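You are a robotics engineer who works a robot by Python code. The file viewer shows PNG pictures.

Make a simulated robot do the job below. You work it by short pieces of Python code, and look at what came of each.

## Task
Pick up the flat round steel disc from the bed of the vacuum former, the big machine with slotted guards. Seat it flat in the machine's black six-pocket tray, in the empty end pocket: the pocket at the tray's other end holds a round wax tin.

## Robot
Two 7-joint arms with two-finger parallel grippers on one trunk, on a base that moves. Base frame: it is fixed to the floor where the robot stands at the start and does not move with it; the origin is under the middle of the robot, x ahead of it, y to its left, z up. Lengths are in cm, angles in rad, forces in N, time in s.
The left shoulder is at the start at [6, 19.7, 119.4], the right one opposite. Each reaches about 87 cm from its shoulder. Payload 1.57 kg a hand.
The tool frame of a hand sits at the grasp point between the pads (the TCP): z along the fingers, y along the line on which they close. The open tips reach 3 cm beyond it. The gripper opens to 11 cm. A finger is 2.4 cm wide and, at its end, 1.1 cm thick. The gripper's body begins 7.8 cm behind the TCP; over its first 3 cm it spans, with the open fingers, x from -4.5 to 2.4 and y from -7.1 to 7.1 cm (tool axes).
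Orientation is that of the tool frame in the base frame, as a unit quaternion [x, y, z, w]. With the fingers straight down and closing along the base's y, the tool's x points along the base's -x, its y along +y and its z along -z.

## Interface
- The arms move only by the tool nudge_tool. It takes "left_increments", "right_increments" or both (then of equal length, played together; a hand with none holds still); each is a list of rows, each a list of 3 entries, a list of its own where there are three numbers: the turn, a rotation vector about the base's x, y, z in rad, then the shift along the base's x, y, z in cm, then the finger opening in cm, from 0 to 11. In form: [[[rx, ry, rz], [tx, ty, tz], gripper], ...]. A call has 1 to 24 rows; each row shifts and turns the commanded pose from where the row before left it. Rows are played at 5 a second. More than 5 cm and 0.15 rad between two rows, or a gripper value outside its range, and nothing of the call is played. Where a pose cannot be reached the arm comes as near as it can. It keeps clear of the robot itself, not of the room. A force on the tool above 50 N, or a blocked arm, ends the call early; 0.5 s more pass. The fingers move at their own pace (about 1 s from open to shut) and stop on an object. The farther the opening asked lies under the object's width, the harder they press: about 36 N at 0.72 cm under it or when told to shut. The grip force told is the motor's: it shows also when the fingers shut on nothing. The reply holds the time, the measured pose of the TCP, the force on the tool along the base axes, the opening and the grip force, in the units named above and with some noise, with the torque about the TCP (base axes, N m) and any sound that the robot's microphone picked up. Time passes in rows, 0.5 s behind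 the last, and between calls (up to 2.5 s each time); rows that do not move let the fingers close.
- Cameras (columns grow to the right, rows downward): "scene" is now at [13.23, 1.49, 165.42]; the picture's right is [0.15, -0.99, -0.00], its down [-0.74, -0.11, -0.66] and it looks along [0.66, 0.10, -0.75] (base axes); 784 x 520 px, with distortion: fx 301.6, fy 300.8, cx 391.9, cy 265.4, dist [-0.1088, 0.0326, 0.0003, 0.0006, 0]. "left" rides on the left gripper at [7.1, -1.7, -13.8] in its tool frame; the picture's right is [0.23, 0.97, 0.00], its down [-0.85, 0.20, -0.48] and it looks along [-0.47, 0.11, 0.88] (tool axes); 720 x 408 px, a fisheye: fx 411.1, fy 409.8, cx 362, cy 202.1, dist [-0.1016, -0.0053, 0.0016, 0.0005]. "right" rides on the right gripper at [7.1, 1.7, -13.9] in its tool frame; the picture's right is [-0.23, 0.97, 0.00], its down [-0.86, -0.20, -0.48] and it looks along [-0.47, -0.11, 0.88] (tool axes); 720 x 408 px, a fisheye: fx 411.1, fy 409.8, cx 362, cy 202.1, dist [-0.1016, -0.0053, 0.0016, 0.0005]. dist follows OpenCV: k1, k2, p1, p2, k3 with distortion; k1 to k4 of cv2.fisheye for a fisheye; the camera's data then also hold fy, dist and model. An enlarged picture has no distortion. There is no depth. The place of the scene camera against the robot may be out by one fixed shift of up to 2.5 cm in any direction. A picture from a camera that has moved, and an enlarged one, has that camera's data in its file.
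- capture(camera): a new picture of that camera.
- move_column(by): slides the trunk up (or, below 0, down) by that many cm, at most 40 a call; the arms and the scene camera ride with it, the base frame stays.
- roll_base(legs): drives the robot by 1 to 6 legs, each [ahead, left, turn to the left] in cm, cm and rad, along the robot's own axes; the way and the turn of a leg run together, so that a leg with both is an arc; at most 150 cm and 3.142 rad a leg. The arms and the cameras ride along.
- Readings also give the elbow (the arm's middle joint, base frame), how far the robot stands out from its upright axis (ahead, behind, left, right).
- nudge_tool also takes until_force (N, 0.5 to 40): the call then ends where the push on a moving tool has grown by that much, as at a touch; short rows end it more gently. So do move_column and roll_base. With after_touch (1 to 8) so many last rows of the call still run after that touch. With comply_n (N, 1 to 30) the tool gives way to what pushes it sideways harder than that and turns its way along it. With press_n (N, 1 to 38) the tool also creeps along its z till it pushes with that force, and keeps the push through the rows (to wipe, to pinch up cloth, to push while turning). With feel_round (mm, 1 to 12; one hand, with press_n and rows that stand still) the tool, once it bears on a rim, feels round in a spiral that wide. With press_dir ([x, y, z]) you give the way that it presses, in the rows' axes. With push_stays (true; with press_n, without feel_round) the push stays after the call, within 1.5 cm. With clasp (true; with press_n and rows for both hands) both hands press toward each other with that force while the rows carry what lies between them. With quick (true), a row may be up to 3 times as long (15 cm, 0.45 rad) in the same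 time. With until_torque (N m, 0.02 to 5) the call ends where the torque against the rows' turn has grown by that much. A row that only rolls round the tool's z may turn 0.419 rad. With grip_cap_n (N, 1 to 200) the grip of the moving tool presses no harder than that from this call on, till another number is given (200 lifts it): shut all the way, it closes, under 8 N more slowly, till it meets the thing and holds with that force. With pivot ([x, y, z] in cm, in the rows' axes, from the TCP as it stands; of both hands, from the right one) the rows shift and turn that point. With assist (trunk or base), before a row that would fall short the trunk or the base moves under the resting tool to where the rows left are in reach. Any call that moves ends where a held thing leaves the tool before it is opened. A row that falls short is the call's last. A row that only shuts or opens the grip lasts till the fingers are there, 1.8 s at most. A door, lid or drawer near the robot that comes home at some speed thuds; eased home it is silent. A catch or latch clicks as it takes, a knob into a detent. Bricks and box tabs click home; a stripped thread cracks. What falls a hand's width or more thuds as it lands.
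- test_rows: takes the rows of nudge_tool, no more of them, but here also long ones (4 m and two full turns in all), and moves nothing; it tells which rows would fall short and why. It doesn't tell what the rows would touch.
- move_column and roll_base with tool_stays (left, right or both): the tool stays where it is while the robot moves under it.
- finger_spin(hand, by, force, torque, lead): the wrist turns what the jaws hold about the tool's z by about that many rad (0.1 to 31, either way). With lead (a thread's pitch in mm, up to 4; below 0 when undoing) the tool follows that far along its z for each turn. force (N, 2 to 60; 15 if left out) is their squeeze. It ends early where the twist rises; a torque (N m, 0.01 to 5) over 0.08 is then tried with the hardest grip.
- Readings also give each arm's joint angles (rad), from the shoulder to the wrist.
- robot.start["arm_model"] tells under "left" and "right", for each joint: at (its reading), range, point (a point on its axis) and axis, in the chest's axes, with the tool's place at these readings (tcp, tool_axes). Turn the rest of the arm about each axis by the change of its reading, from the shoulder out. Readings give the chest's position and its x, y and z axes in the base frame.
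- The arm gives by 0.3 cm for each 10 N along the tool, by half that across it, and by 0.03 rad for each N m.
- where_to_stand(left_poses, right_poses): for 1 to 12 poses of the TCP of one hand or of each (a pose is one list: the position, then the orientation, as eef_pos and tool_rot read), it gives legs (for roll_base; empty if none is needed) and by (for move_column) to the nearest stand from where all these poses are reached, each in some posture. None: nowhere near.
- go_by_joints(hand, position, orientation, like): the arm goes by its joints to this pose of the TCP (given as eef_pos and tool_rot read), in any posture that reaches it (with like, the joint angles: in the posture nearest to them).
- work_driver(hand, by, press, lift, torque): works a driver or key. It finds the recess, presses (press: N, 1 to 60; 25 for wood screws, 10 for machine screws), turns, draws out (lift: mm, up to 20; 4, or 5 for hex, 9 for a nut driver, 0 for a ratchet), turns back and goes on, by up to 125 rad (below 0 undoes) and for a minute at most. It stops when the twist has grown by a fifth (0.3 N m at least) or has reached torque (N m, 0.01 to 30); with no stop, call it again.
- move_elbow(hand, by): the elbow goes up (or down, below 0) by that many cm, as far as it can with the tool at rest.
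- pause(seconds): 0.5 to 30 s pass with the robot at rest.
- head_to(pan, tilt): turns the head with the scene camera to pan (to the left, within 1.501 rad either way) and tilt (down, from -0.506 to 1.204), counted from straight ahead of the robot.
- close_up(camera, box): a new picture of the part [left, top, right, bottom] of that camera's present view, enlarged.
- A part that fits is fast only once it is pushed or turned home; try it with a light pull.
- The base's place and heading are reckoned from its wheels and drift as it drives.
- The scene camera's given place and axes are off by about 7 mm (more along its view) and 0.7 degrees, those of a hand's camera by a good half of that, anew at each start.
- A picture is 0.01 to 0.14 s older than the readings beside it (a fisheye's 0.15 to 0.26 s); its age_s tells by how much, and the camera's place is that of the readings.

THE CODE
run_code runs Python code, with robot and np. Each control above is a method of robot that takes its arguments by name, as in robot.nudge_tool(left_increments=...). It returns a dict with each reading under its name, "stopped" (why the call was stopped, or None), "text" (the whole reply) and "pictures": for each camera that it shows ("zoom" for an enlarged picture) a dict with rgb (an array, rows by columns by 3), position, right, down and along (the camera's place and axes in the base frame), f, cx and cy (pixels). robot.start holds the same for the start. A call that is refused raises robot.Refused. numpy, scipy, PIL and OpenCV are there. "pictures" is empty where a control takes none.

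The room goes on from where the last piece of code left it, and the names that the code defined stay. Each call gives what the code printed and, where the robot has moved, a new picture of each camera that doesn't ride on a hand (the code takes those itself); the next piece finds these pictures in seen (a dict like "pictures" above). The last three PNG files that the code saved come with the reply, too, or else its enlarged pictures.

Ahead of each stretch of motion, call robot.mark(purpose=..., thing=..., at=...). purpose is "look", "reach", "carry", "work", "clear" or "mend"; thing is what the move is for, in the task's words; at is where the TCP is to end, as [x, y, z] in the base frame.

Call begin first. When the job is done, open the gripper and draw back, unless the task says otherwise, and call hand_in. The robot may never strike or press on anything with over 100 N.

Request:
begin()

```text
The code runs in /workdir/runs/start0.
time: 0.0
left_eef_pos: [47.3, 16.96, 111.35]
left_tool_rot: [-0.001, 1.0, 0.0, -0.001]
left_contact_force: [-0.4, 0.2, 0.3]
left_ft_torque: [-0.04, -0.04, 0.02]
left_gripper_width: 10.99
left_finger_force: 0.0
left_joint angles: [-0.047, 0.3, 0.024, 1.787, -0.009, 1.054, 0.075]
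left_elbow: [18.6, 18.79, 148.14]
right_eef_pos: [33.69, -17.76, 109.77]
right_tool_rot: [0.0, 1.0, 0.0, 0.001]
right_contact_force: [-0.7, -0.3, -0.4]
right_ft_torque: [-0.01, -0.02, -0.01]
right_gripper_width: 10.98
right_finger_force: 0.1
right_joint angles: [-0.014, -0.079, 0.058, 2.314, 0.005, 0.904, 0.068]
right_elbow: [7.06, -19.6, 150.48]
trunk travel left (down, up): [-68.9, 30.1]
robot x, y, heading: [-0.09, -0.38, -0.002]
stands out: [51.9, 28.9, 26.7, 26.5]
chest position: [0.24, -0.04, 119.33]
chest axes: [[1.0, 0.0, -0.0016], [0.0, 1.0, 0.0], [0.0016, 0.0, 1.0]]
head pan, tilt: [0.148, 0.841]
at 0 s; pictures: scene
```

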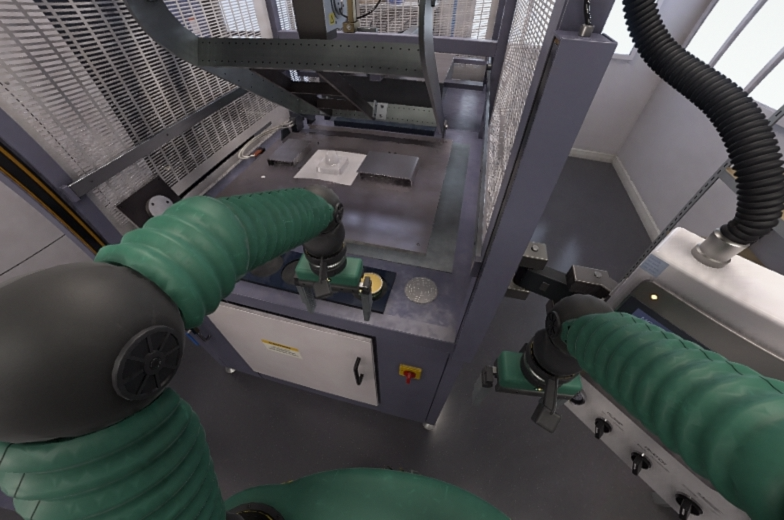

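```python
from PIL import Image
import cv2, json
def save(p,name):
    Image.fromarray(p['rgb']).save(name)
print(robot.start.keys())
print({k:v for k,v in robot.start['pictures']['scene'].items() if k!='rgb'})
z=robot.close_up(camera='scene',box=[230,220,470,350]); Z1=z['pictures']['zoom']; save(Z1,'z1.png')
print({k:v for k,v in Z1.items() if k!='rgb'}, Z1['rgb'].shape)
l=robot.capture(camera='left'); L0=l['pictures']['left']; save(L0,'l0.png')
print({k:v for k,v in L0.items() if k!='rgb'})
r=robot.capture(camera='right'); R0=r['pictures']['right']; save(R0,'r0.png')
print(robot.start['arm_model'])
```

```text
dict_keys(['stopped', 'text', 'time', 'left_eef_pos', 'left_tool_rot', 'left_contact_force', 'left_ft_torque', 'left_gripper_width', 'left_finger_force', 'left_joint angles', 'left_elbow', 'right_eef_pos', 'right_tool_rot', 'right_contact_force', 'right_ft_torque', 'right_gripper_width', 'right_finger_force', 'right_joint angles', 'right_elbow', 'trunk travel left (down, up)', 'robot x, y, heading', 'stands out', 'chest position', 'chest axes', 'head pan, tilt', 'pictures', 'arm_model'])
{'position': array([ 13.23,   1.49, 165.42]), 'right': array([ 1.478e-01, -9.890e-01, -3.000e-04]), 'down': array([-0.7389, -0.1102, -0.6647]), 'along': array([ 0.6574,  0.0984, -0.7471]), 'f': 301.6, 'cx': 391.9, 'cy': 265.4, 'fy': 300.8, 'dist': array([-0.1088,  0.0326,  0.0003,  0.0006,  0.    ]), 'model': 'radial', 'age_s': 0.03}
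{'position': array([ 13.23,   1.49, 165.42]), 'right': array([ 1.478e-01, -9.890e-01, -3.000e-04]), 'down': array([-0.7389, -0.1102, -0.6647]), 'along': array([ 0.6574,  0.0984, -0.7471]), 'f': 954.6, 'cx': 533.1, 'cy': 195.2, 'age_s': 0.03} (521, 784, 3)
{'position': array([ 40.12,  15.27, 125.29]), 'right': array([-0.2266,  0.974 , -0.    ]), 'down': array([0.8555, 0.199 , 0.478 ]), 'along': array([ 0.4656,  0.1084, -0.8784]), 'f': 411.1, 'cx': 362.0, 'cy': 202.1, 'fy': 409.8, 'dist': array([-0.1016, -0.0053,  0.0016,  0.0005]), 'model': 'fisheye', 'age_s': 0.204}
{'left': {'at': [-0.04712, 0.30037, 0.02478, 1.78634, -0.00855, 1.05435, 0.07505], 'range': [[-2.25147, 2.25147], [-0.31416, 2.70526], [-2.56563, 2.56563], [0.03491, 2.56563], [-2.86234, 2.86234], [-2.00713, 2.00713], [-3.00197, 3.00197]], 'point': [[5.82, 19.72, -9.89], [5.8, 19.72, 0.11], [8.54, 19.59, 9.01], [18.32, 19.04, 28.75], [28.66, 18.3, 26.97], [46.92, 16.93, 16.62], [46.94, 16.93, 9.62]], 'axis': [[-0.0016, 0.0, 1.0], [0.047, 0.9989, 0.0001], [-0.294, 0.0139, -0.9557], [0.0707, 0.9975, -0.0073], [-0.8683, 0.0652, 0.4918], [0.0749, 0.9972, 0.0001], [-0.0022, 0.0001, 1.0]], 'slides': [False, False, False, False, False, False, False], 'tcp': [46.98, 16.92, -7.68], 'tool_axes': [[-1.0, -0.0001, -0.0022], [-0.0001, 1.0, -0.0001], [0.0022, -0.0001, -1.0]]}, 'right': {'at': [-0.01414, -0.07871, 0.0569, 2.31518, 0.00454, 0.90443, 0.06789], 'range': [[-2.25147, 2.25147], [-0.31416, 2.70526], [-2.56563, 2.56563], [0.03491, 2.56563], [-2.86234, 2.86234], [-2.00713, 2.00713], [-3.00197, 3.00197]], 'point': [[5.82, -19.72, -9.89], [5.8, -19.72, 0.11], [5.06, -19.73, 9.4], [6.84, -19.5, 31.35], [16.8, -18.81, 28.05], [33.33, -17.69, 15.08], [33.34, -17.7, 8.08]], 'axis': [[0.0016, 0.0, -1.0], [-0.0142, 0.9999,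 0.0], [-0.0803, -0.0011, 0.9968], [-0.0708, 0.9975, -0.0046], [0.7857, 0.0529, -0.6163], [-0.068, 0.9977, -0.001], [0.0024, -0.0009, -1.0]], 'slides': [False, False, False, False, False, False, False], 'tcp': [33.39, -17.71, -9.22], 'tool_axes': [[-1.0, -0.0001, -0.0024], [-0.0001, 1.0, -0.0009], [0.0024, -0.0009, -1.0]]}}
at 0 s; pictures: z1.png, l0.png, r0.png
```

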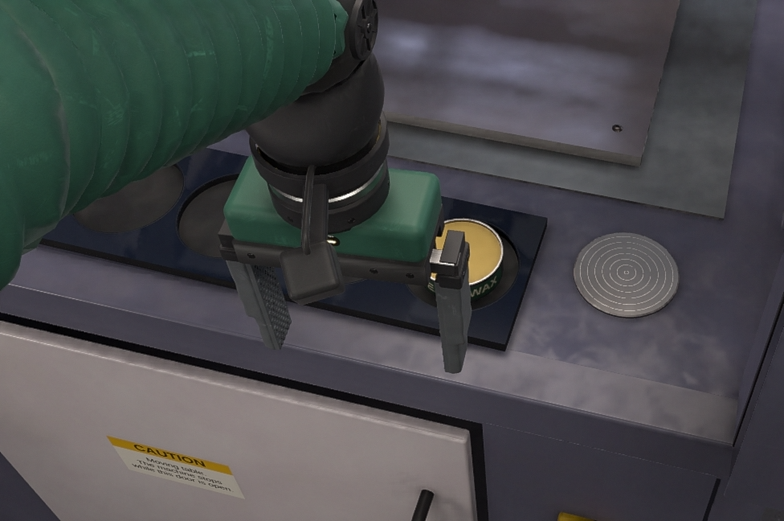

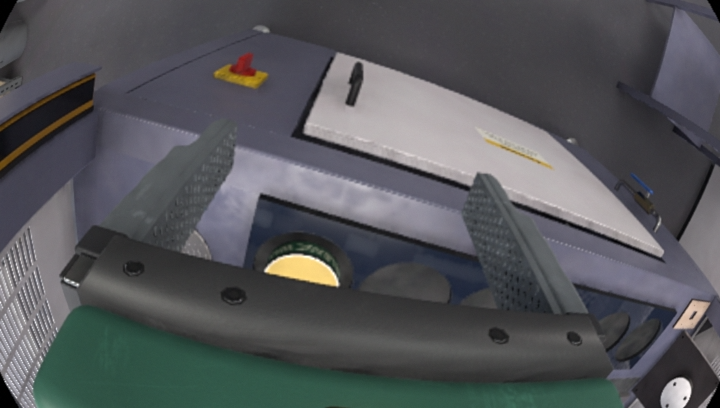

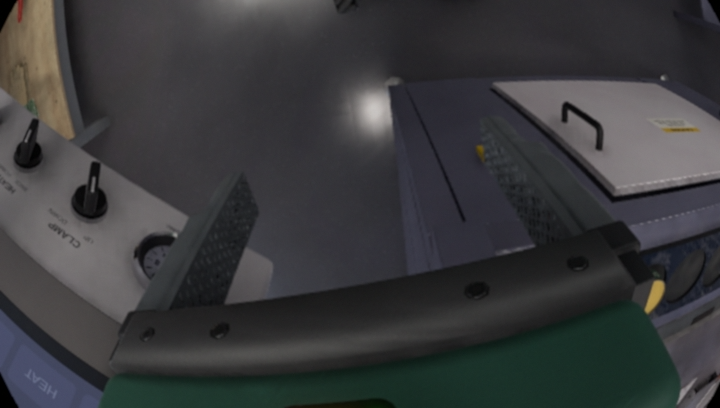

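```python
def ray(p,u,v):
    f=p['f']; fy=p.get('fy',f)
    K=np.array([[f,0,p['cx']],[0,fy,p['cy']],[0,0,1.]])
    pt=np.array([[[u,v]]],float)
    if 'dist' in p and p.get('model')=='fisheye':
        n=cv2.fisheye.undistortPoints(pt,K,np.array(p['dist'],float).reshape(4,1))[0,0]
    elif 'dist' in p:
        n=cv2.undistortPointsIter(pt,K,np.array(p['dist'],float),None,None,(cv2.TERM_CRITERIA_COUNT|cv2.TERM_CRITERIA_EPS,100,1e-9))[0,0]
    else:
        n=np.array([(u-p['cx'])/f,(v-p['cy'])/fy])
    d=n[0]*np.array(p['right'])+n[1]*np.array(p['down'])+np.array(p['along'])
    return np.array(p['position'],float), d/np.linalg.norm(d)
def onz(p,u,v,z):
    o,d=ray(p,u,v); return o+d*(z-o[2])/d[2]
def proj(p,X):
    X=np.atleast_2d(np.array(X,float))-np.array(p['position'])
    c=np.stack([X@np.array(p['right']),X@np.array(p['down']),X@np.array(p['along'])],1)
    f=p['f']; fy=p.get('fy',f)
    if 'dist' in p and p.get('model')=='fisheye':
        r=np.hypot(c[:,0],c[:,1]); th=np.arctan2(r,c[:,2]); k=p['dist']
        td=th*(1+k[0]*th**2+k[1]*th**4+k[2]*th**6+k[3]*th**8)
        a=c[:,0]/np.maximum(r,1e-9)*td; b=c[:,1]/np.maximum(r,1e-9)*td
    else:
        a=c[:,0]/c[:,2]; b=c[:,1]/c[:,2]
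        if 'dist' in p:
            k1,k2,p1,p2,k3=p['dist']; r2=a*a+b*b; s=1+k1*r2+k2*r2**2+k3*r2**3
            a,b=a*s+2*p1*a*b+p2*(r2+2*a*a), b*s+p1*(r2+2*b*b)+2*p2*a*b
    return np.stack([f*a+p['cx'],fy*b+p['cy']],1)
def tri(obs):
    A=np.zeros((3,3));b=np.zeros(3);rs=[]
    for p,u,v in obs:
        o,d=ray(p,u,v);M=np.eye(3)-np.outer(d,d);A+=M;b+=M@o;rs.append((o,M))
    X=np.linalg.solve(A,b)
    return X,[float(np.linalg.norm(M@(X-o))) for o,M in rs]
def zoom(cam,box,name):
    z=robot.close_up(camera=cam,box=box)['pictures']['zoom']; save(z,name); return z
S0=robot.start['pictures']['scene']
Z2=zoom('scene',[350,255,455,325],'z2.png')
Z3=zoom('left',[160,150,400,310],'z3.png')
Z4=zoom('left',[540,250,720,400],'z4.png')
print(Z2['rgb'].shape,Z3['rgb'].shape,Z4['rgb'].shape)
```

```text
(521, 784, 3) (720, 720, 3) (720, 720, 3)
at 0 s; pictures: z2.png, z3.png, z4.png
```

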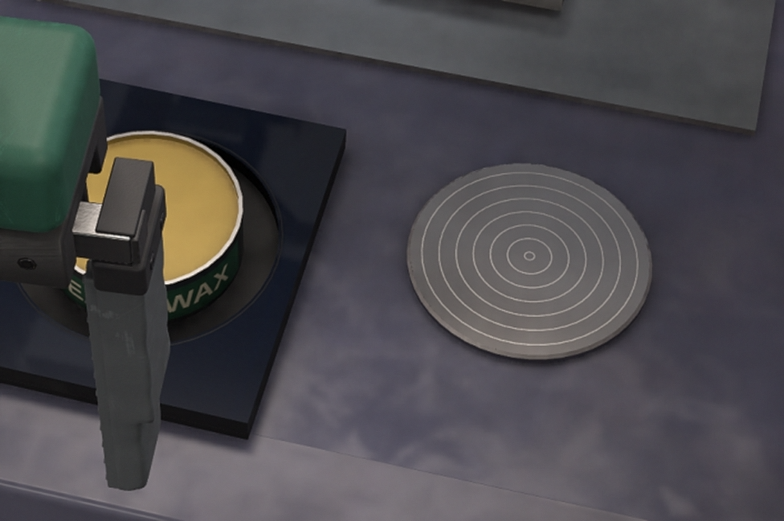

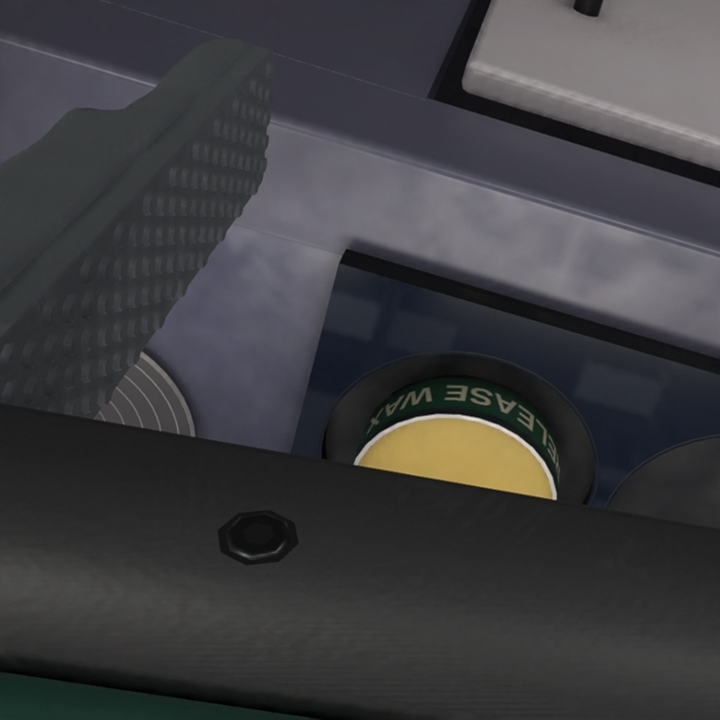

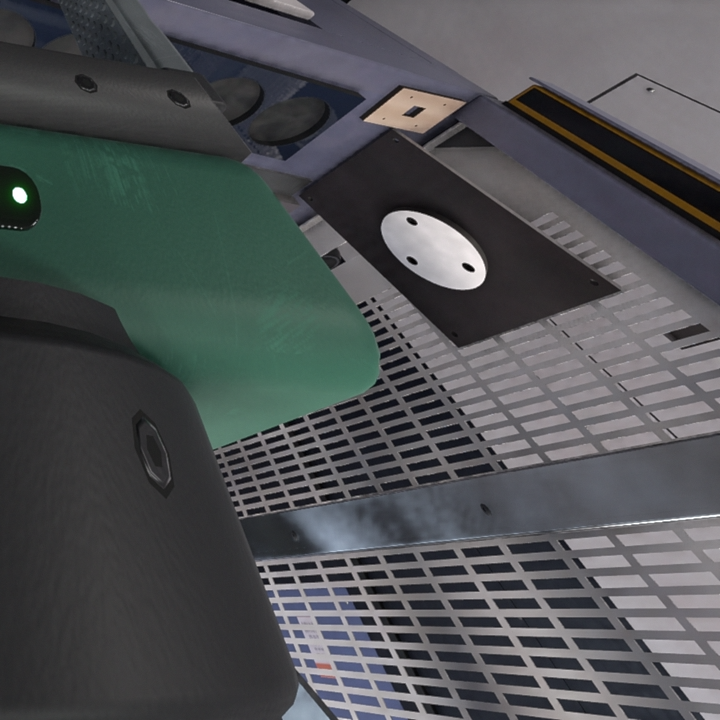

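```python
print(tri([(Z2,251,424),(Z3,341,263)]))
print(tri([(Z2,247,438),(Z3,346,249)]))
print(tri([(Z1,470,431),(Z3,465,66)]))
for z in [86,88,90,92]:
    c=onz(Z2,529,256,z); a=onz(Z2,407,256,z); b=onz(Z2,652,262,z)
    print(z,c,np.linalg.norm(a-b), onz(Z2,251,424,z), onz(Z2,346,128,z), onz(Z1,40,238,z))
Z5=zoom('left',[570,270,700,380],'z5.png')
Z6=zoom('right',[600,210,720,330],'z6.png')
Z7=zoom('scene',[60,100,460,380],'z7.png')
```

```text
(array([57.52735141, 10.43211314, 95.4216538 ]), [0.06293675791813805, 0.062936757918134])
(array([57.09370573, 10.50290036, 95.18264573]), [0.0963305505026679, 0.09633055050266634])
(array([52.46771349, 12.85444336, 88.89123216]), [0.19439960511337473, 0.19439960511337454])
86 [73.95167897  0.80668161 86.        ] 10.931333841067124 [63.40602078 11.64067291 86.        ] [80.18386822  9.93992982 86.        ] [69.25360806 63.28071921 86.        ]
88 [72.42255082  0.82388933 88.        ] 10.656054721423024 [62.14245945 11.38505284 88.        ] [78.4977975   9.72713884 88.        ] [67.84278943 61.72466987 88.        ]
90 [70.89342266  0.84109704 90.        ] 10.380775601778927 [60.87889811 11.12943277 90.        ] [76.81172678  9.51434786 90.        ] [66.43197079 60.16862053 90.        ]
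92 [69.36429451  0.85830476 92.        ] 10.105496482134829 [59.61533677 10.8738127  92.        ] [75.12565606  9.30155688 92.        ] [65.02115215 58.61257119 92.        ]
at 0 s; pictures: z5.png, z6.png, z7.png
```

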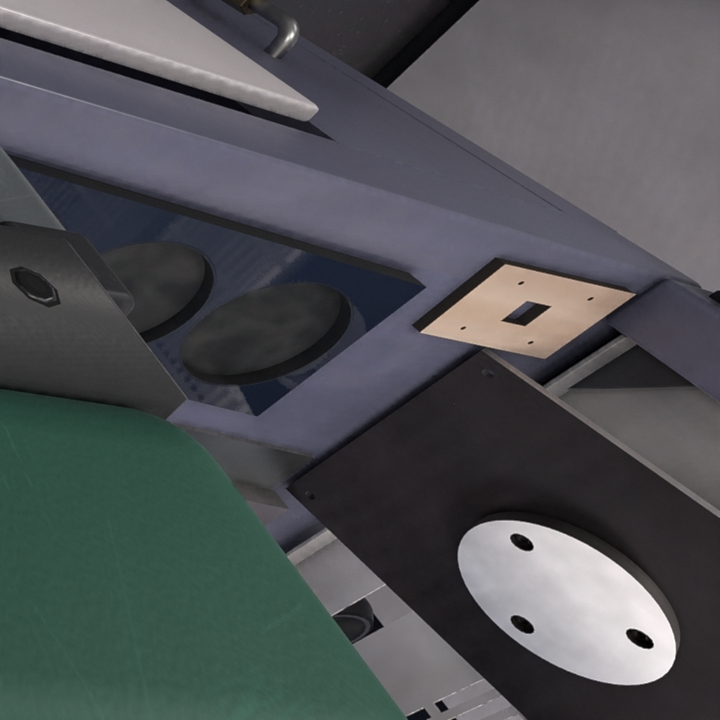

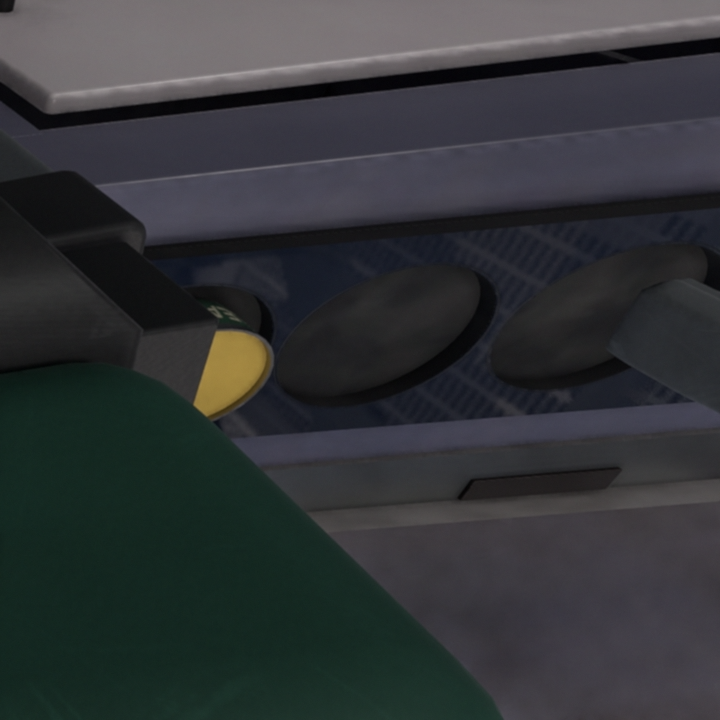

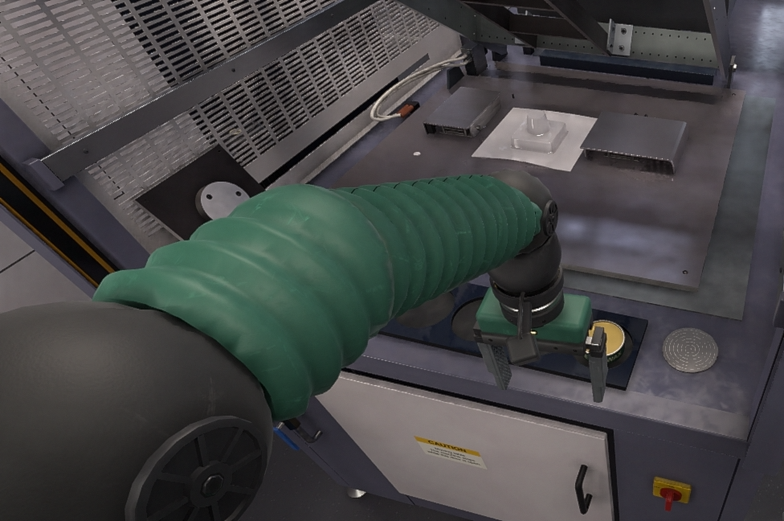

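```python
def ortho(p,z,x0,x1,y0,y1,s=10):
    xs=np.arange(x1,x0,-1/s); ys=np.arange(y1,y0,-1/s)
    X,Y=np.meshgrid(xs,ys,indexing='ij')
    P=np.stack([X.ravel(),Y.ravel(),np.full(X.size,z)],1)
    uv=proj(p,P).reshape(X.shape+(2,)).astype(np.float32)
    return cv2.remap(p['rgb'],uv[...,0],uv[...,1],cv2.INTER_CUBIC)
def gam(a,g=0.6): return (255*(a/255.)**g).astype(np.uint8)
for z in [94,95,96,97]:
    print(z,onz(Z5,425,288,z),onz(Z5,259,416,z),onz(Z3,341,263,z),onz(Z5,268,334,z))
print(tri([(Z6,50,97),(Z3,466,66)]))
print(tri([(Z6,50,113),(Z3,463,88)]))
Z8=zoom('right',[480,60,680,230],'z8.png')
Z9=zoom('left',[200,20,400,160],'z9.png')
Z10=zoom('scene',[330,310,470,440],'z10.png')
```

```text
94 [65.44705994 75.3189171  94.        ] [79.16526367 74.0078685  94.        ] [58.4315684  10.18736777 94.        ] [71.39598335 68.80288084 94.        ]
95 [64.63763009 73.39980821 95.        ] [77.91741248 72.13065954 95.        ] [57.8463473  10.34980408 95.        ] [70.39643131 67.09201856 95.        ]
96 [63.82820024 71.48069932 96.        ] [76.66956129 70.25345057 96.        ] [57.26112619 10.51224039 96.        ] [69.39687927 65.38115627 96.        ]
97 [63.01877039 69.56159043 97.        ] [75.4217101  68.37624161 97.        ] [56.67590508 10.6746767  97.        ] [68.39732723 63.67029399 97.        ]
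(array([54.30831019, 12.51352704, 82.88093077]), [0.3916389909324187, 0.39163899093241333])
(array([55.2494971 , 12.5334802 , 83.05327831]), [0.3337028619516154, 0.3337028619516216])
at 0 s; pictures: z8.png, z9.png, z10.png
```

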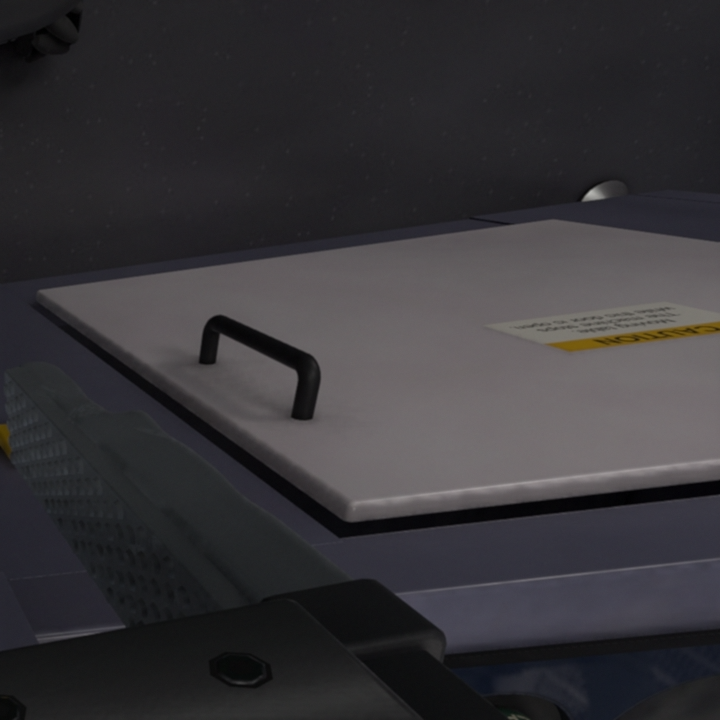

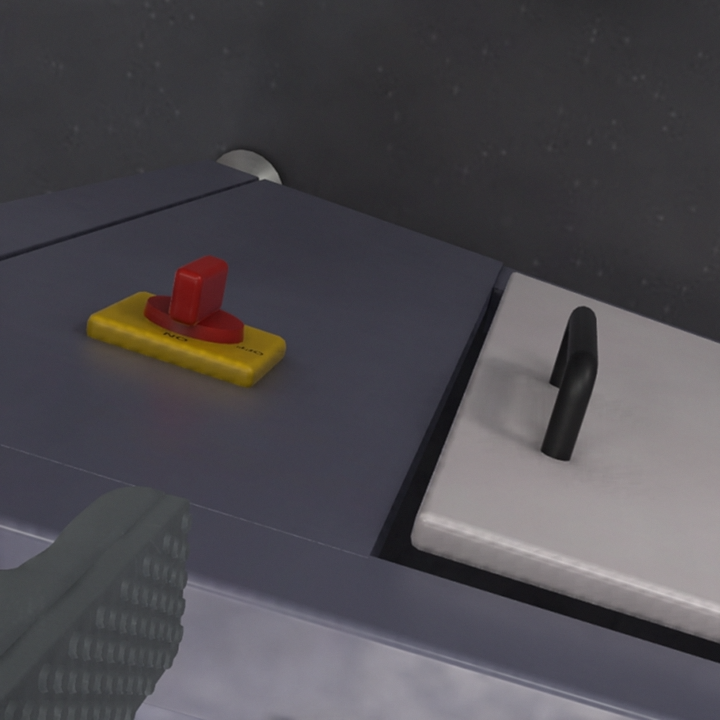

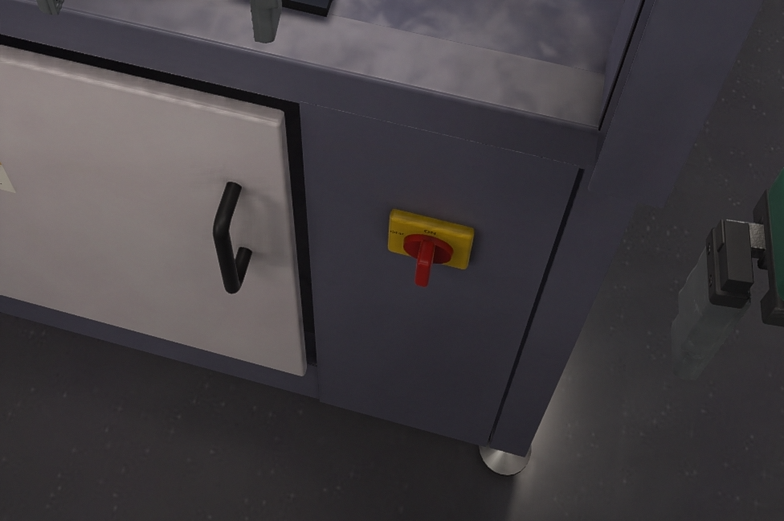

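```python
Z11=zoom('scene',[285,255,390,325],'z11.png')
Z12=zoom('scene',[465,335,615,435],'z12.png')
Z13=zoom('left',[330,220,530,330],'z13.png')
```

```text
at 0 s; pictures: z11.png, z12.png, z13.png
```

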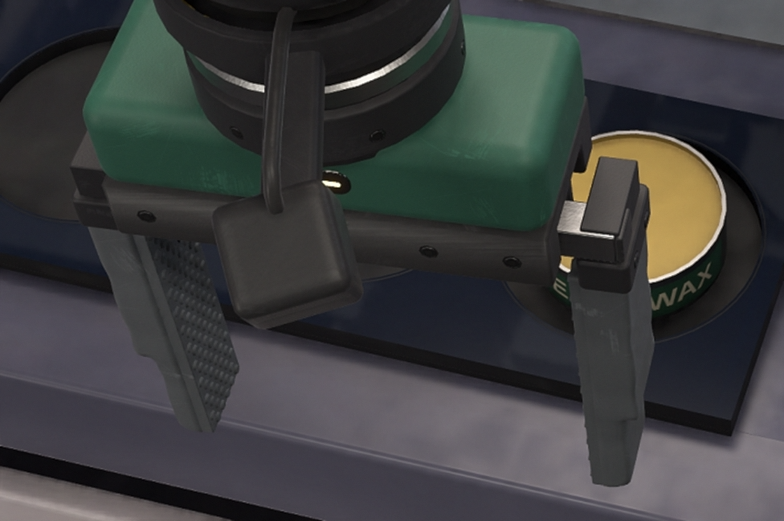

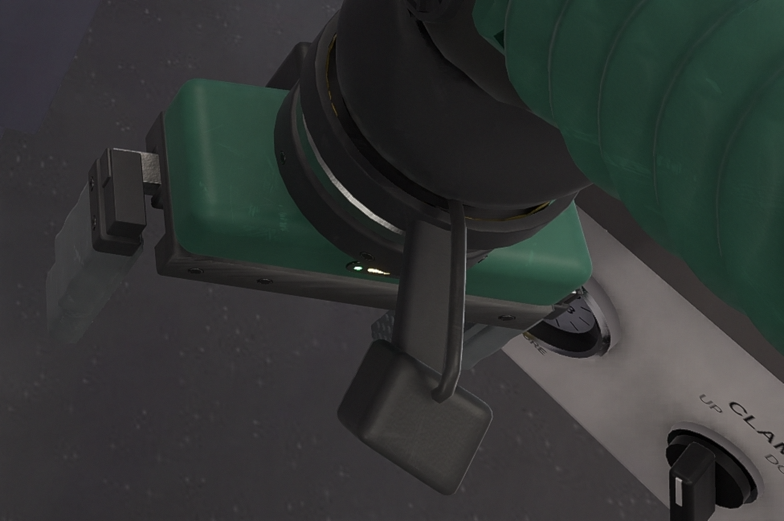

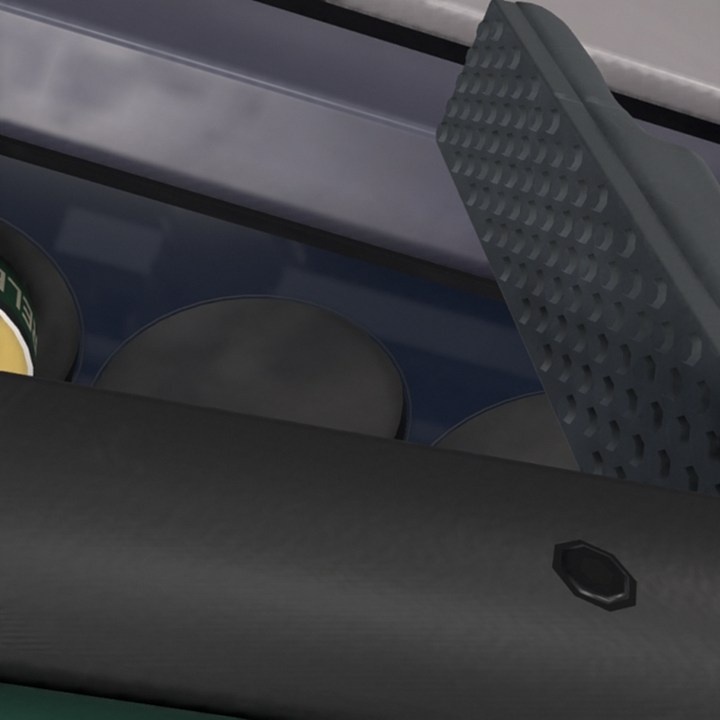

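```python
from scipy.optimize import least_squares
from scipy.spatial.transform import Rotation as Rot
def corr(p,c):
    q=dict(p); R=Rot.from_rotvec(c[3:6]).as_matrix()
    q['position']=np.array(p['position'])+c[:3]
    for k in('right','down','along'): q[k]=R@np.array(p[k])
    return q
T=np.array([47.3,16.96,111.35])
for nm,p in(('Z11',Z11),('Z13',Z13),('Z3',Z3),('Z6',Z6)):
    print(nm,proj(p,[T+[-1.2,5.5,-3],T+[1.2,5.5,-3],T+[-1.2,-5.5,-3],T+[1.2,-5.5,-3],T+[-1.2,-6.6,-3],T+[1.2,-6.6,-3]]).round().tolist())
TR=np.array([33.69,-17.76,109.77])
print(proj(Z12,[TR+[-1.2,5.5,-3],TR+[-1.2,6.6,-3],TR+[1.2,6.6,-3]]).round())
pts=[[('l',Z9,420,516),('r',Z8,350,506),('s',Z10,282,122)],
[('l',Z9,513,272),('r',Z8,37,291),('s',Z10,304,376)],
[('l',Z9,556,453),('r',Z8,302,414),('s',Z10,234,187)],
[('l',Z9,372,555),('r',Z8,338,537),('s',Z10,300,102)],
[('l',Z3,341,263),('s',Z2,251,424)],
[('l',Z3,346,249),('s',Z2,247,438)],
[('l',Z9,260,180),('s',Z10,489,445)],
]
for o in pts:
    if len(o)==3: print(tri([x[1:] for x in o[:2]]), tri([x[1:] for x in o[1:]]))
known=[('s',Z11,213,432,T+[-1.2,5.5,-3]),('s',Z11,592,483,T+[-1.2,-5.5,-3]),('s',Z12,72,345,TR+[-1.2,5.5,-3])]
def angres(p,u,v,X):
    o,d=ray(p,u,v); e=(X-o)/np.linalg.norm(X-o); return np.cross(d,e)
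def res(x):
    C={'s':x[0:6],'l':x[6:12],'r':x[12:18]}
    r=[x[0:3]/1.5,x[3:6]/0.008,x[6:9]/0.3,x[9:12]/0.005,x[12:15]/0.3,x[15:18]/0.005]
    for i,o in enumerate(pts):
        X=x[18+3*i:21+3*i]
        for c,p,u,v in o: r.append(angres(corr(p,C[c]),u,v,X)/0.002)
    for c,p,u,v,X in known: r.append(angres(corr(p,C[c]),u,v,X)/0.004)
    return np.concatenate(r)
x0=np.concatenate([np.zeros(18)]+[tri([x[1:] for x in o])[0] for o in pts])
s=least_squares(res,x0); x=s.x
np.set_printoptions(precision=3,suppress=True)
print(s.cost,x[:18].reshape(3,6),x[18:].reshape(-1,3))
print(np.sqrt(np.diag(np.linalg.inv(s.jac.T@s.jac)))[18:].reshape(-1,3))
CS=x[:6];CL=x[6:12];CR=x[12:18]
```

```text
Z11 [[270.0, 453.0], [293.0, 387.0], [628.0, 500.0], [643.0, 432.0], [664.0, 505.0], [679.0, 436.0]]
Z13 [[511.0, -13.0], [451.0, 131.0], [-279.0, -188.0], [-295.0, -24.0], [-364.0, -207.0], [-375.0, -40.0]]
Z3 [[946.0, 182.0], [898.0, 300.0], [301.0, 39.0], [289.0, 173.0], [232.0, 24.0], [223.0, 160.0]]
Z6 [[1238.0, 201.0], [1158.0, 279.0], [706.0, 284.0], [659.0, 352.0], [656.0, 291.0], [613.0, 359.0]]
[[ 82. 336.]
 [ 54. 332.]
 [ 52. 270.]]
(array([54.32802781, 12.60141511, 82.79783199]), [0.28832414494456904, 0.28832414494456393]) (array([55.64132389, 14.27767599, 80.47728262]), [0.055044054881609863, 0.055044054881618454])
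(array([53.9938004 , 12.54081297, 22.186677  ]), [0.4999109722142017, 0.49991097221419184]) (array([55.40408745, 14.85665605, 14.54091914]), [0.14233629273238915, 0.14233629273239126])
(array([54.35239504, 17.19678347, 70.06984381]), [0.4149529117605958, 0.4149529117605955]) (array([55.65412522, 19.40767856, 66.67699009]), [0.012764415957704603, 0.012764415957695114])
(array([55.58516832, 11.32696615, 83.99250616]), [0.36079879138498144, 0.3607987913849892]) (array([56.99619389, 13.01116668, 81.61766776]), [0.0837365055960305, 0.08373650559604794])
3.8777437042498293 [[ 0.723 -0.601 -2.277 -0.006 -0.004  0.002]
 [-0.094  0.108 -0.02   0.003  0.003  0.001]
 [ 0.159 -0.085  0.084 -0.001 -0.002 -0.002]] [[ 54.47   12.687  82.603]
 [ 54.134  12.735  21.324]
 [ 54.5    17.346  69.765]
 [ 55.755  11.409  83.788]
 [ 60.188   9.857  90.55 ]
 [ 59.713   9.932  90.296]
 [ 53.78  -10.292   6.534]]
[[0.375 0.242 0.734]
 [0.63  0.446 2.508]
 [0.425 0.325 1.018]
 [0.388 0.23  0.711]
 [0.64  0.217 0.984]
 [0.628 0.217 0.988]
 [0.743 0.673 3.487]]
at 0 s; pictures: none, as the robot has not moved
```

```python
zt=90.6
def grid(im,x0,x1,y0,y1,s=10,step=5):
    im=im.copy()
    for xx in np.arange(np.ceil(x0/step)*step,x1,step):
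        r=int((x1-xx)*s); cv2.line(im,(0,r),(8,r),(255,255,0),1); cv2.putText(im,f'{xx:.0f}',(10,r+4),0,0.35,(255,255,0),1)
    for yy in np.arange(np.ceil(y0/step)*step,y1,step):
        c=int((y1-yy)*s); cv2.line(im,(c,0),(c,8),(255,255,0),1); cv2.putText(im,f'{yy:.0f}',(c-6,20),0,0.35,(255,255,0),1)
    return im
ims=[grid(gam(ortho(corr(p,c),zt,50,90,-20,100)),50,90,-20,100) for p,c in((Z1,CS),(L0,CL),(Z6,CR))]
Image.fromarray(np.vstack(ims)).save('o.png')
p=corr(Z2,CS)
for z in (89.5,90,90.5):
    print(z,onz(p,529,256,z),np.linalg.norm(onz(p,407,256,z)-onz(p,652,262,z)))
p=corr(Z5,CL)
print(onz(p,425,288,zt),onz(p,259,416,zt),onz(p,268,334,zt))
Z14=zoom('scene',[400,268,444,312],'z14.png')
Z15=zoom('scene',[0,0,640,300],'z15.png')
```

```text
89.5 [70.73  -0.061 89.5  ] 10.174171544678696
90 [70.345 -0.054 90.   ] 10.105094013728907
90.5 [69.959 -0.048 90.5  ] 10.036016482779116
[68.02  82.201 90.6  ] [83.196 80.654 90.6  ] [74.592 74.895 90.6  ]
at 0 s; pictures: o.png, z14.png, z15.png
```

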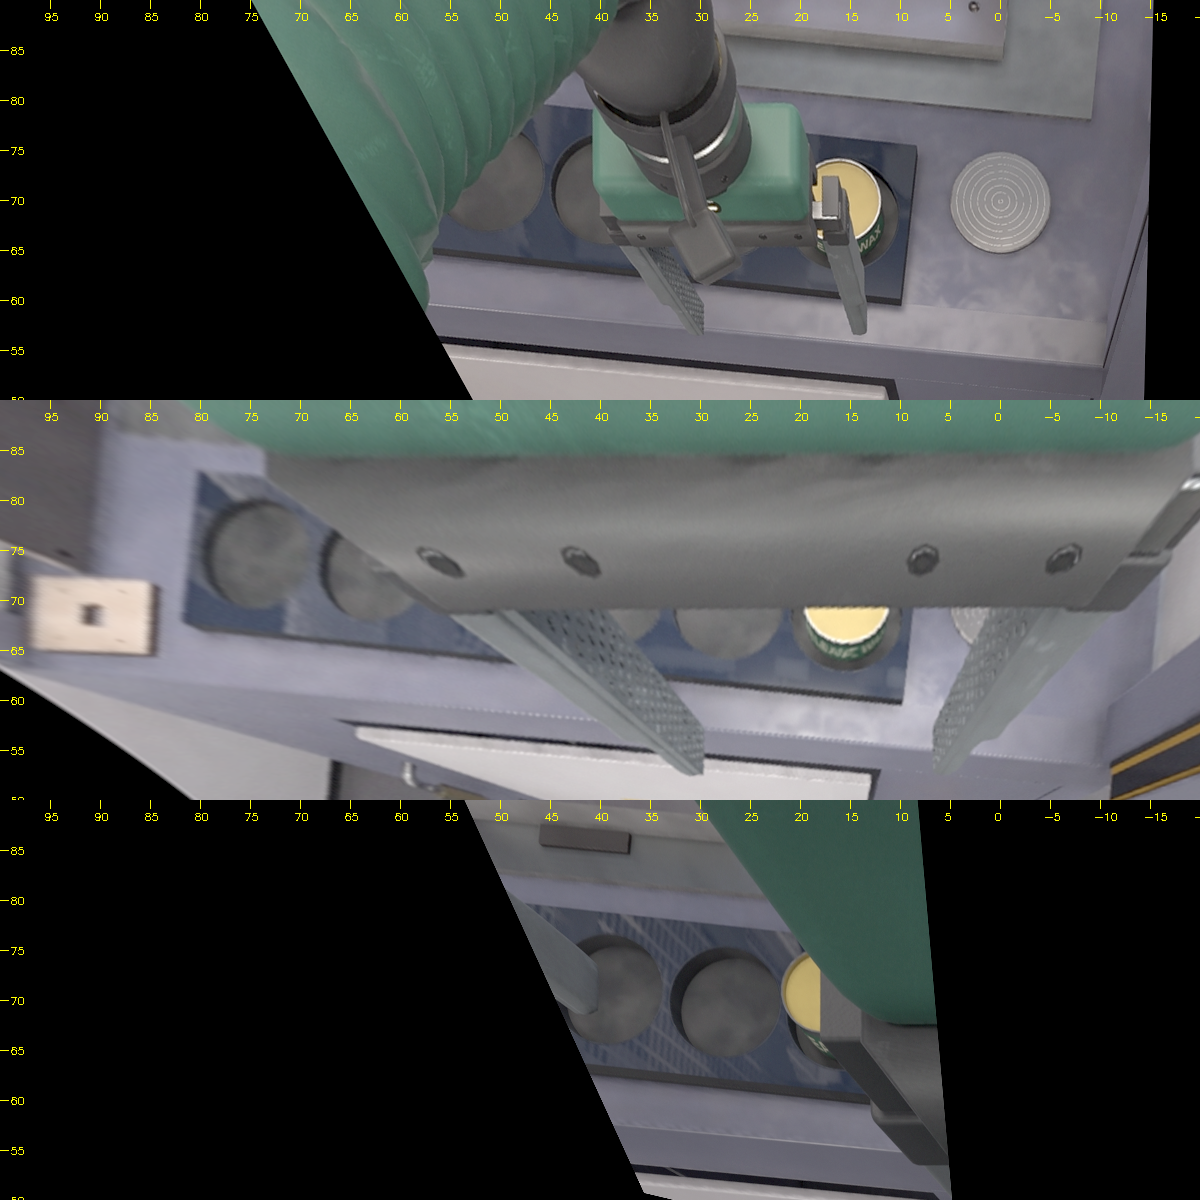

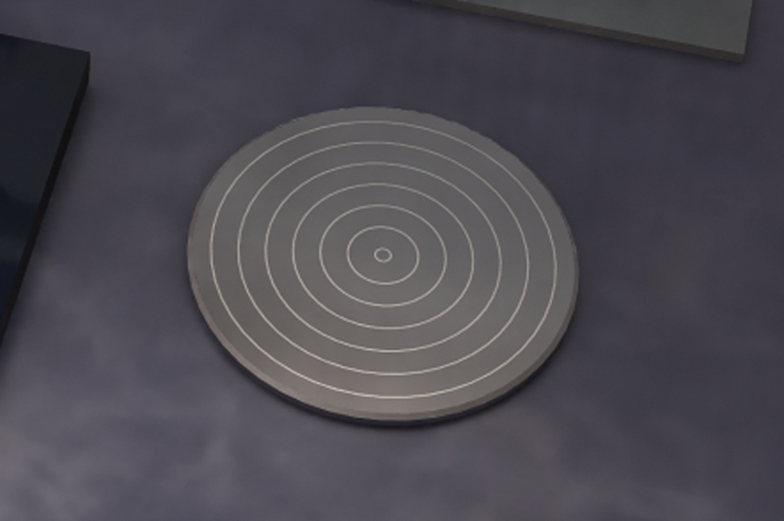

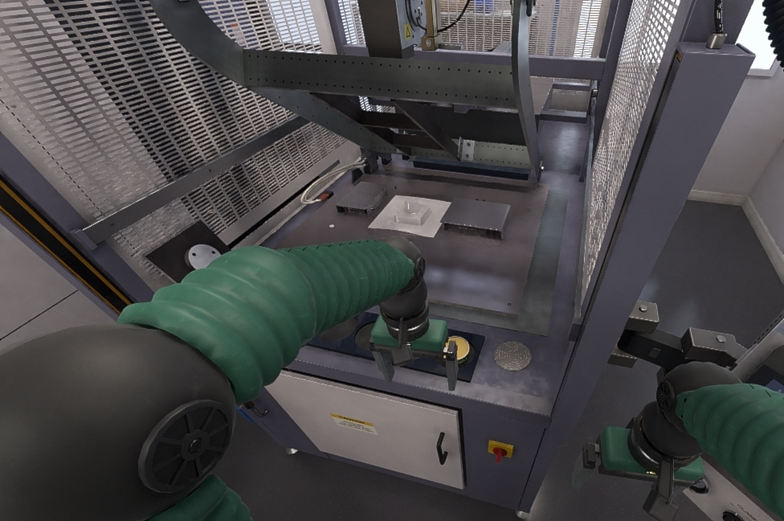

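```python
s0=corr(S0,CS); r0=corr(R0,CR); l0=corr(L0,CL)
print('gauge',tri([(r0,158,255),(corr(Z12,CS),570,318)]))
print('knob',tri([(r0,88,200),(corr(Z12,CS),710,465)]))
for uv in [(272,262),(272,285),(190,218),(0,90)]: print('panel edge',[onz(r0,*uv,z) for z in (80,85)])
print('console foot',onz(r0,107,120,0),onz(r0,80,140,0))
print('wheel',onz(r0,345,10,5),onz(s0,400,468,5),onz(s0,400,468,20))
print('post',onz(corr(Z10,CS),601,129,89.5),onz(corr(Z10,CS),527,456,6.5),onz(corr(Z10,CS),592,191,88),onz(corr(Z10,CS),665,207,88))
for z in (140,145,150,155): print('strip top',z,onz(s0,556,33,z),onz(s0,615,42,z))
q=Rot.from_rotvec([0,0,-0.11])*Rot.from_quat([0,1,0,0]); q=q.as_quat().tolist()
print(robot.where_to_stand(left_poses=[[70.2,0,92.5]+q,[70.2,0,102]+q])['text'])
print(robot.where_to_stand(left_poses=[[74.6,74.7,93.5]+q,[74.6,74.7,102]+q])['text'])
Z16=zoom('scene',[440,0,784,400],'z16.png')
Z17=zoom('left',[0,30,200,260],'z17.png')
Z18=zoom('right',[0,0,400,300],'z18.png')
```

```text
gauge (array([ 37.297, -32.388, 104.787]), [0.25974936592960546, 0.2597493659295899])
knob (array([ 32.491, -36.489, 104.449]), [0.0330455460779812, 0.033045546077972617])
panel edge [array([ 56.186, -35.685,  80.   ]), array([ 52.809, -33.446,  85.   ])]
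panel edge [array([ 60.12 , -37.196,  80.   ]), array([ 56.293, -34.784,  85.   ])]
panel edge [array([ 46.997, -44.727,  80.   ]), array([ 44.672, -41.453,  85.   ])]
panel edge [array([ 13.503, -78.252,  80.   ]), array([ 15.014, -71.139,  85.   ])]
console foot [  35.838 -117.385    0.   ] [  38.103 -136.653    0.   ]
wheel [ 27.858 -21.426   5.   ] [32.818 -0.856  5.   ] [31.028 -0.691 20.   ]
post [ 53.985 -10.643  89.5  ] [ 53.232 -15.009   6.5  ] [ 50.002 -10.309  88.   ] [ 49.607 -15.268  88.   ]
strip top 140 [187.245 -48.727 140.   ] [175.29  -70.506 140.   ]
strip top 145 [149.806 -38.008 145.   ] [140.434 -55.081 145.   ]
strip top 150 [112.367 -27.288 150.   ] [105.578 -39.657 150.   ]
strip top 155 [ 74.928 -16.569 155.   ] [ 70.721 -24.232 155.   ]
legs: [[22.5, 0.0, 0.0]]
by: 0.0
legs: [[22.5, 37.5, 0.0]]
by: 0.0
at 0 s; pictures: scene, z16.png, z17.png, z18.png
```

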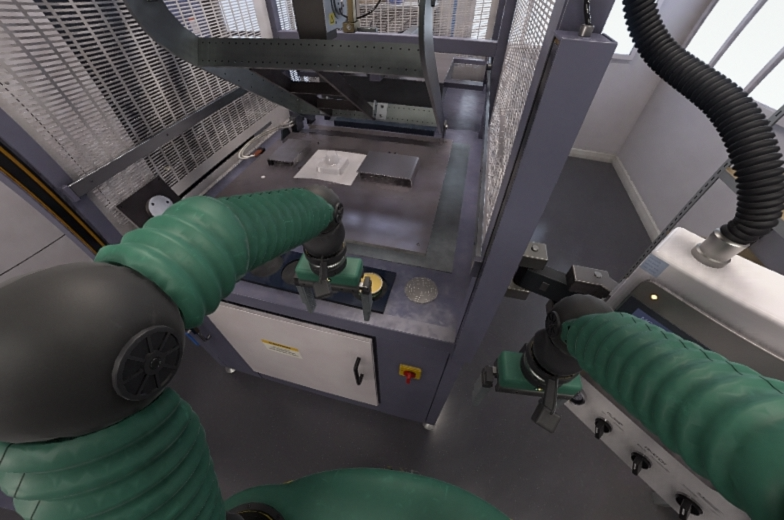

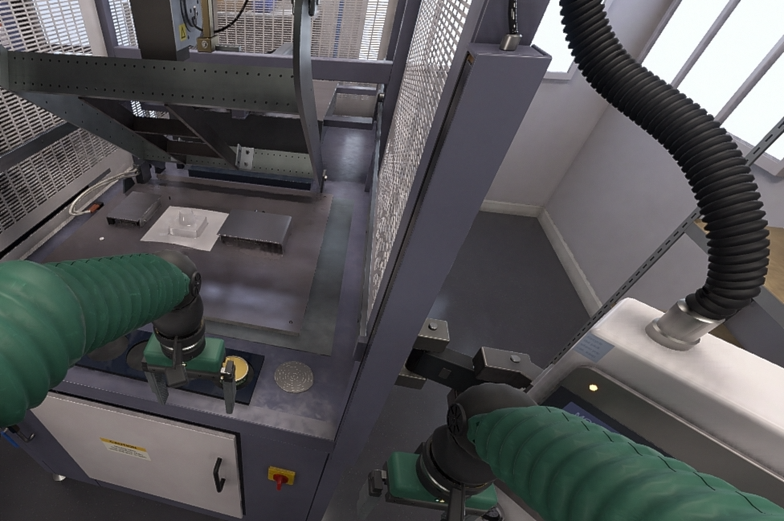

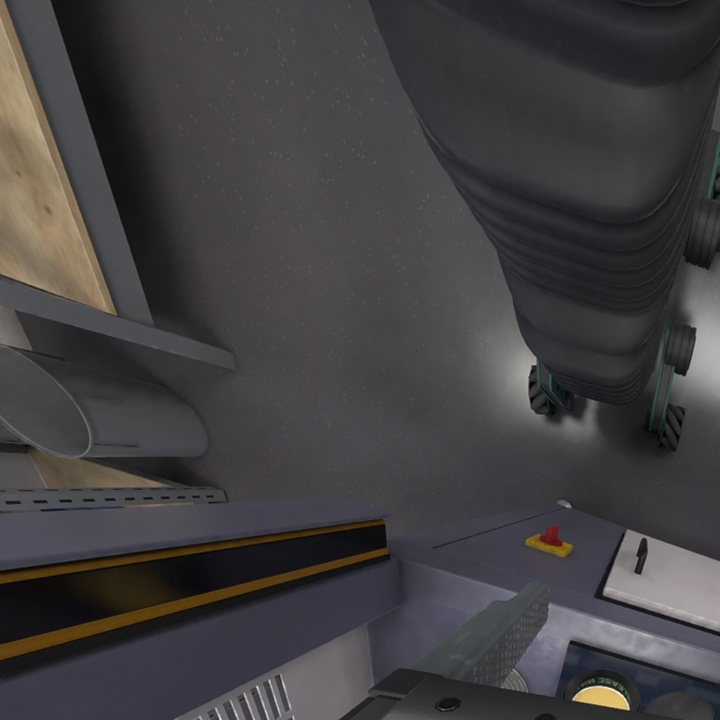

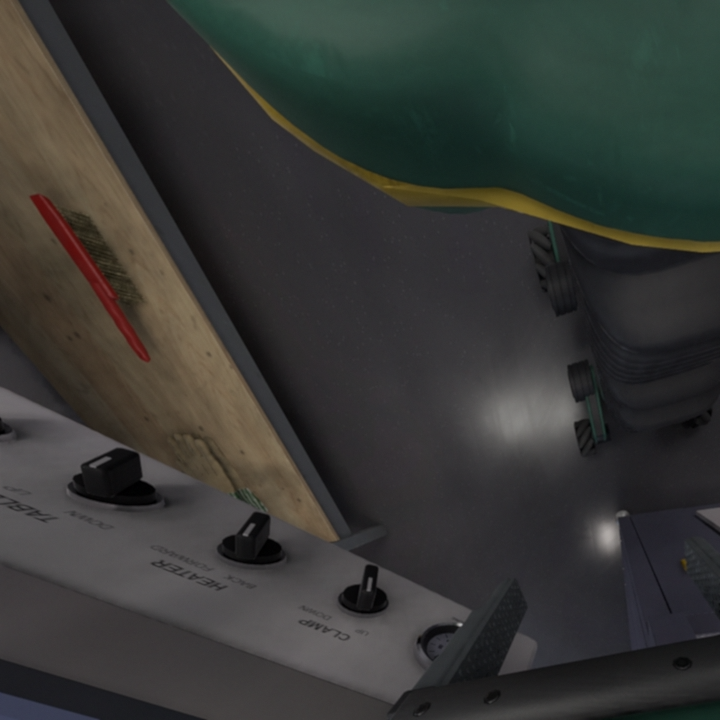

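```python
p17=corr(Z17,CL); p18=corr(Z18,CR)
print('wheel R front',onz(p17,543,414,7),onz(p17,529,395,7),onz(p18,588,455,7),onz(p18,575,425,12))
print('wheel L front',onz(p17,670,450,7),onz(p17,685,415,12),onz(p17,680,440,7))
print('knee',[onz(p17,605,403,z) for z in (20,30,40)],[onz(p18,650,430,z) for z in (20,30,40)])
print('strip',onz(p17,385,520,88),onz(p17,387,557,88))
print('door far',onz(l0,659,254,82.6),onz(l0,545,133,21.3),onz(l0,573,142,0))
def rel(P,b):
    c,s=np.cos(-b[2]),np.sin(-b[2]); d=np.array(P[:2])-b[:2]
    return np.array([c*d[0]-s*d[1],s*d[0]+c*d[1],P[2]])
for b in ([13,16.5,-0.4],[14,24,-0.45],[13,25,-0.5],[18,21,-0.25]):
    b=np.array(b)
    print(b)
    for P in ([70.2,0,92.5],[70.2,0,101],[74.6,74.7,93.5],[74.6,74.7,101]):
        t=rel(P,b); 
        r=robot.test_rows(left_increments=[[[0,0,-0.11-b[2]],(t-T).tolist(),11]])
        print('  ',P,t,np.hypot(t[0]-6,t[1]-19.7).round(1),r['text'][:260].replace('\n',' | '))
```

```text
wheel R front [ 28.643 -20.252   7.   ] [ 24.888 -24.754   7.   ] [ 28.414 -20.891   7.   ] [ 18.555 -22.736  12.   ]
wheel L front [28.748 21.163  7.   ] [19.617 22.99  12.   ] [25.365 23.613  7.   ]
knee [array([23.534,  0.161, 20.   ]), array([25.101,  1.607, 30.   ]), array([26.667,  3.052, 40.   ])] [array([25.905,  0.554, 20.   ]), array([25.982, -1.056, 30.   ]), array([26.058, -2.665, 40.   ])]
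strip [ 50.371 -12.752  88.   ] [ 54.737 -13.237  88.   ]
door far [60.83  74.509 82.6  ] [60.332 75.26  21.3  ] [ 64.074 100.777   0.   ]
[13.  16.5 -0.4]
   [70.2, 0, 92.5] [59.11   7.077 92.5  ] 54.6 every row is in reach
   [70.2, 0, 101] [ 59.11    7.077 101.   ] 54.6 every row is in reach
   [74.6, 74.7, 93.5] [34.073 77.594 93.5  ] 64.3 left hand would fall short: row 1 (row 1: the arm is stretched; short by 2.5 cm and 0.017 rad; no clear posture reaches the last pose from here; it does with the base 7.1 cm ahead and 7.1 to the left; it does with the tool turned by [0.227, -0.122, 0.0] rad ab
   [74.6, 74.7, 101] [ 34.073  77.594 101.   ] 64.3 left hand would fall short: row 1 (row 1: the arm is stretched; short by 2.9 cm and 0.017 rad; no clear posture reaches the last pose from here; it does with the base 7.1 cm ahead and 7.1 to the left; it does with the tool turned by [0.506, 0.157, 0.0] rad abo
[14.   24.   -0.45]
   [70.2, 0, 92.5] [61.044  2.834 92.5  ] 57.6 every row is in reach
   [70.2, 0, 101] [ 61.044   2.834 101.   ] 57.6 every row is in reach
   [74.6, 74.7, 93.5] [32.514 72.012 93.5  ] 58.6 every row is in reach
   [74.6, 74.7, 101] [ 32.514  72.012 101.   ] 58.6 every row is in reach
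[13.  25.  -0.5]
   [70.2, 0, 92.5] [62.183  5.484 92.5  ] 58.0 every row is in reach
   [70.2, 0, 101] [ 62.183   5.484 101.   ] 58.0 every row is in reach
   [74.6, 74.7, 93.5] [30.232 73.148 93.5  ] 58.7 every row is in reach
   [74.6, 74.7, 101] [ 30.232  73.148 101.   ] 58.7 every row is in reach
[18.   21.   -0.25]
   [70.2, 0, 92.5] [55.773 -7.433 92.5  ] 56.7 every row is in reach
   [70.2, 0, 101] [ 55.773  -7.433 101.   ] 56.7 every row is in reach
   [74.6, 74.7, 93.5] [41.555 66.034 93.5  ] 58.4 every row is in reach
   [74.6, 74.7, 101] [ 41.555  66.034 101.   ] 58.4 every row is in reach
at 0 s; pictures: scene
```

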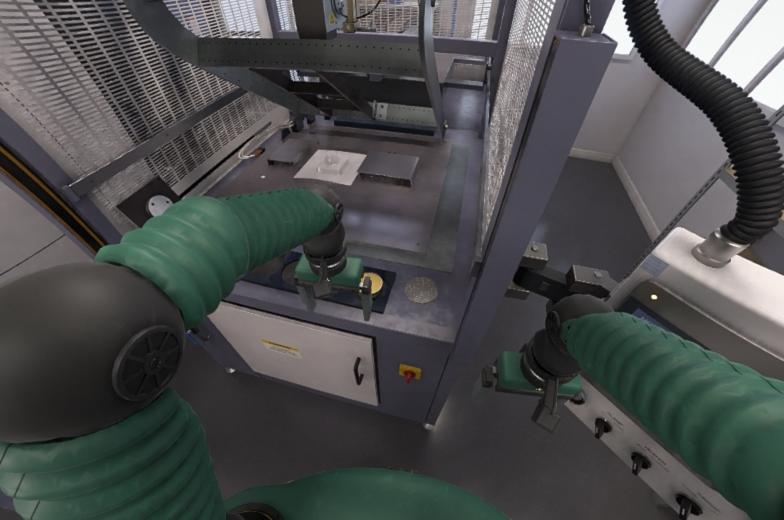

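```python
robot.mark(purpose='reach',thing='flat round steel disc',at=[70.2,0,92.6])
r=robot.roll_base(legs=[[8.4,26.7,-0.45]])
print(r['text'])
L1=robot.capture(camera='left')['pictures']['left']; save(L1,'l1.png'); st1=r
```

```text
time: 2.5
left_eef_pos: [64.25, 18.23, 111.31]
left_tool_rot: [0.226, 0.974, -0.001, -0.001]
left_contact_force: [0.0, 0.4, 0.7]
left_ft_torque: [-0.01, 0.02, 0.01]
left_gripper_width: 10.99
left_finger_force: 0.0
left_joint angles: [-0.047, 0.3, 0.024, 1.785, -0.009, 1.056, 0.075]
left_elbow: [39.14, 32.61, 147.93]
right_eef_pos: [36.67, -6.8, 109.92]
right_tool_rot: [0.226, 0.974, -0.001, -0.001]
right_contact_force: [-0.1, 0.0, 0.8]
right_ft_torque: [0.02, 0.02, 0.01]
right_gripper_width: 10.98
right_finger_force: 0.0
right_joint angles: [-0.014, -0.079, 0.058, 2.314, 0.003, 0.906, 0.07]
right_elbow: [12.08, 3.37, 150.67]
trunk travel left (down, up): [-68.9, 30.1]
robot x, y, heading: [14.29, 23.56, -0.452]
stands out: [51.9, 30.7, 29.9, 28.8]
chest position: [14.4, 23.8, 119.34]
chest axes: [[0.8978, -0.4404, -0.0017], [0.4404, 0.8978, -0.0009], [0.0019, 0.0, 1.0]]
head pan, tilt: [0.148, 0.841]
at 3 s; pictures: scene, l1.png
```

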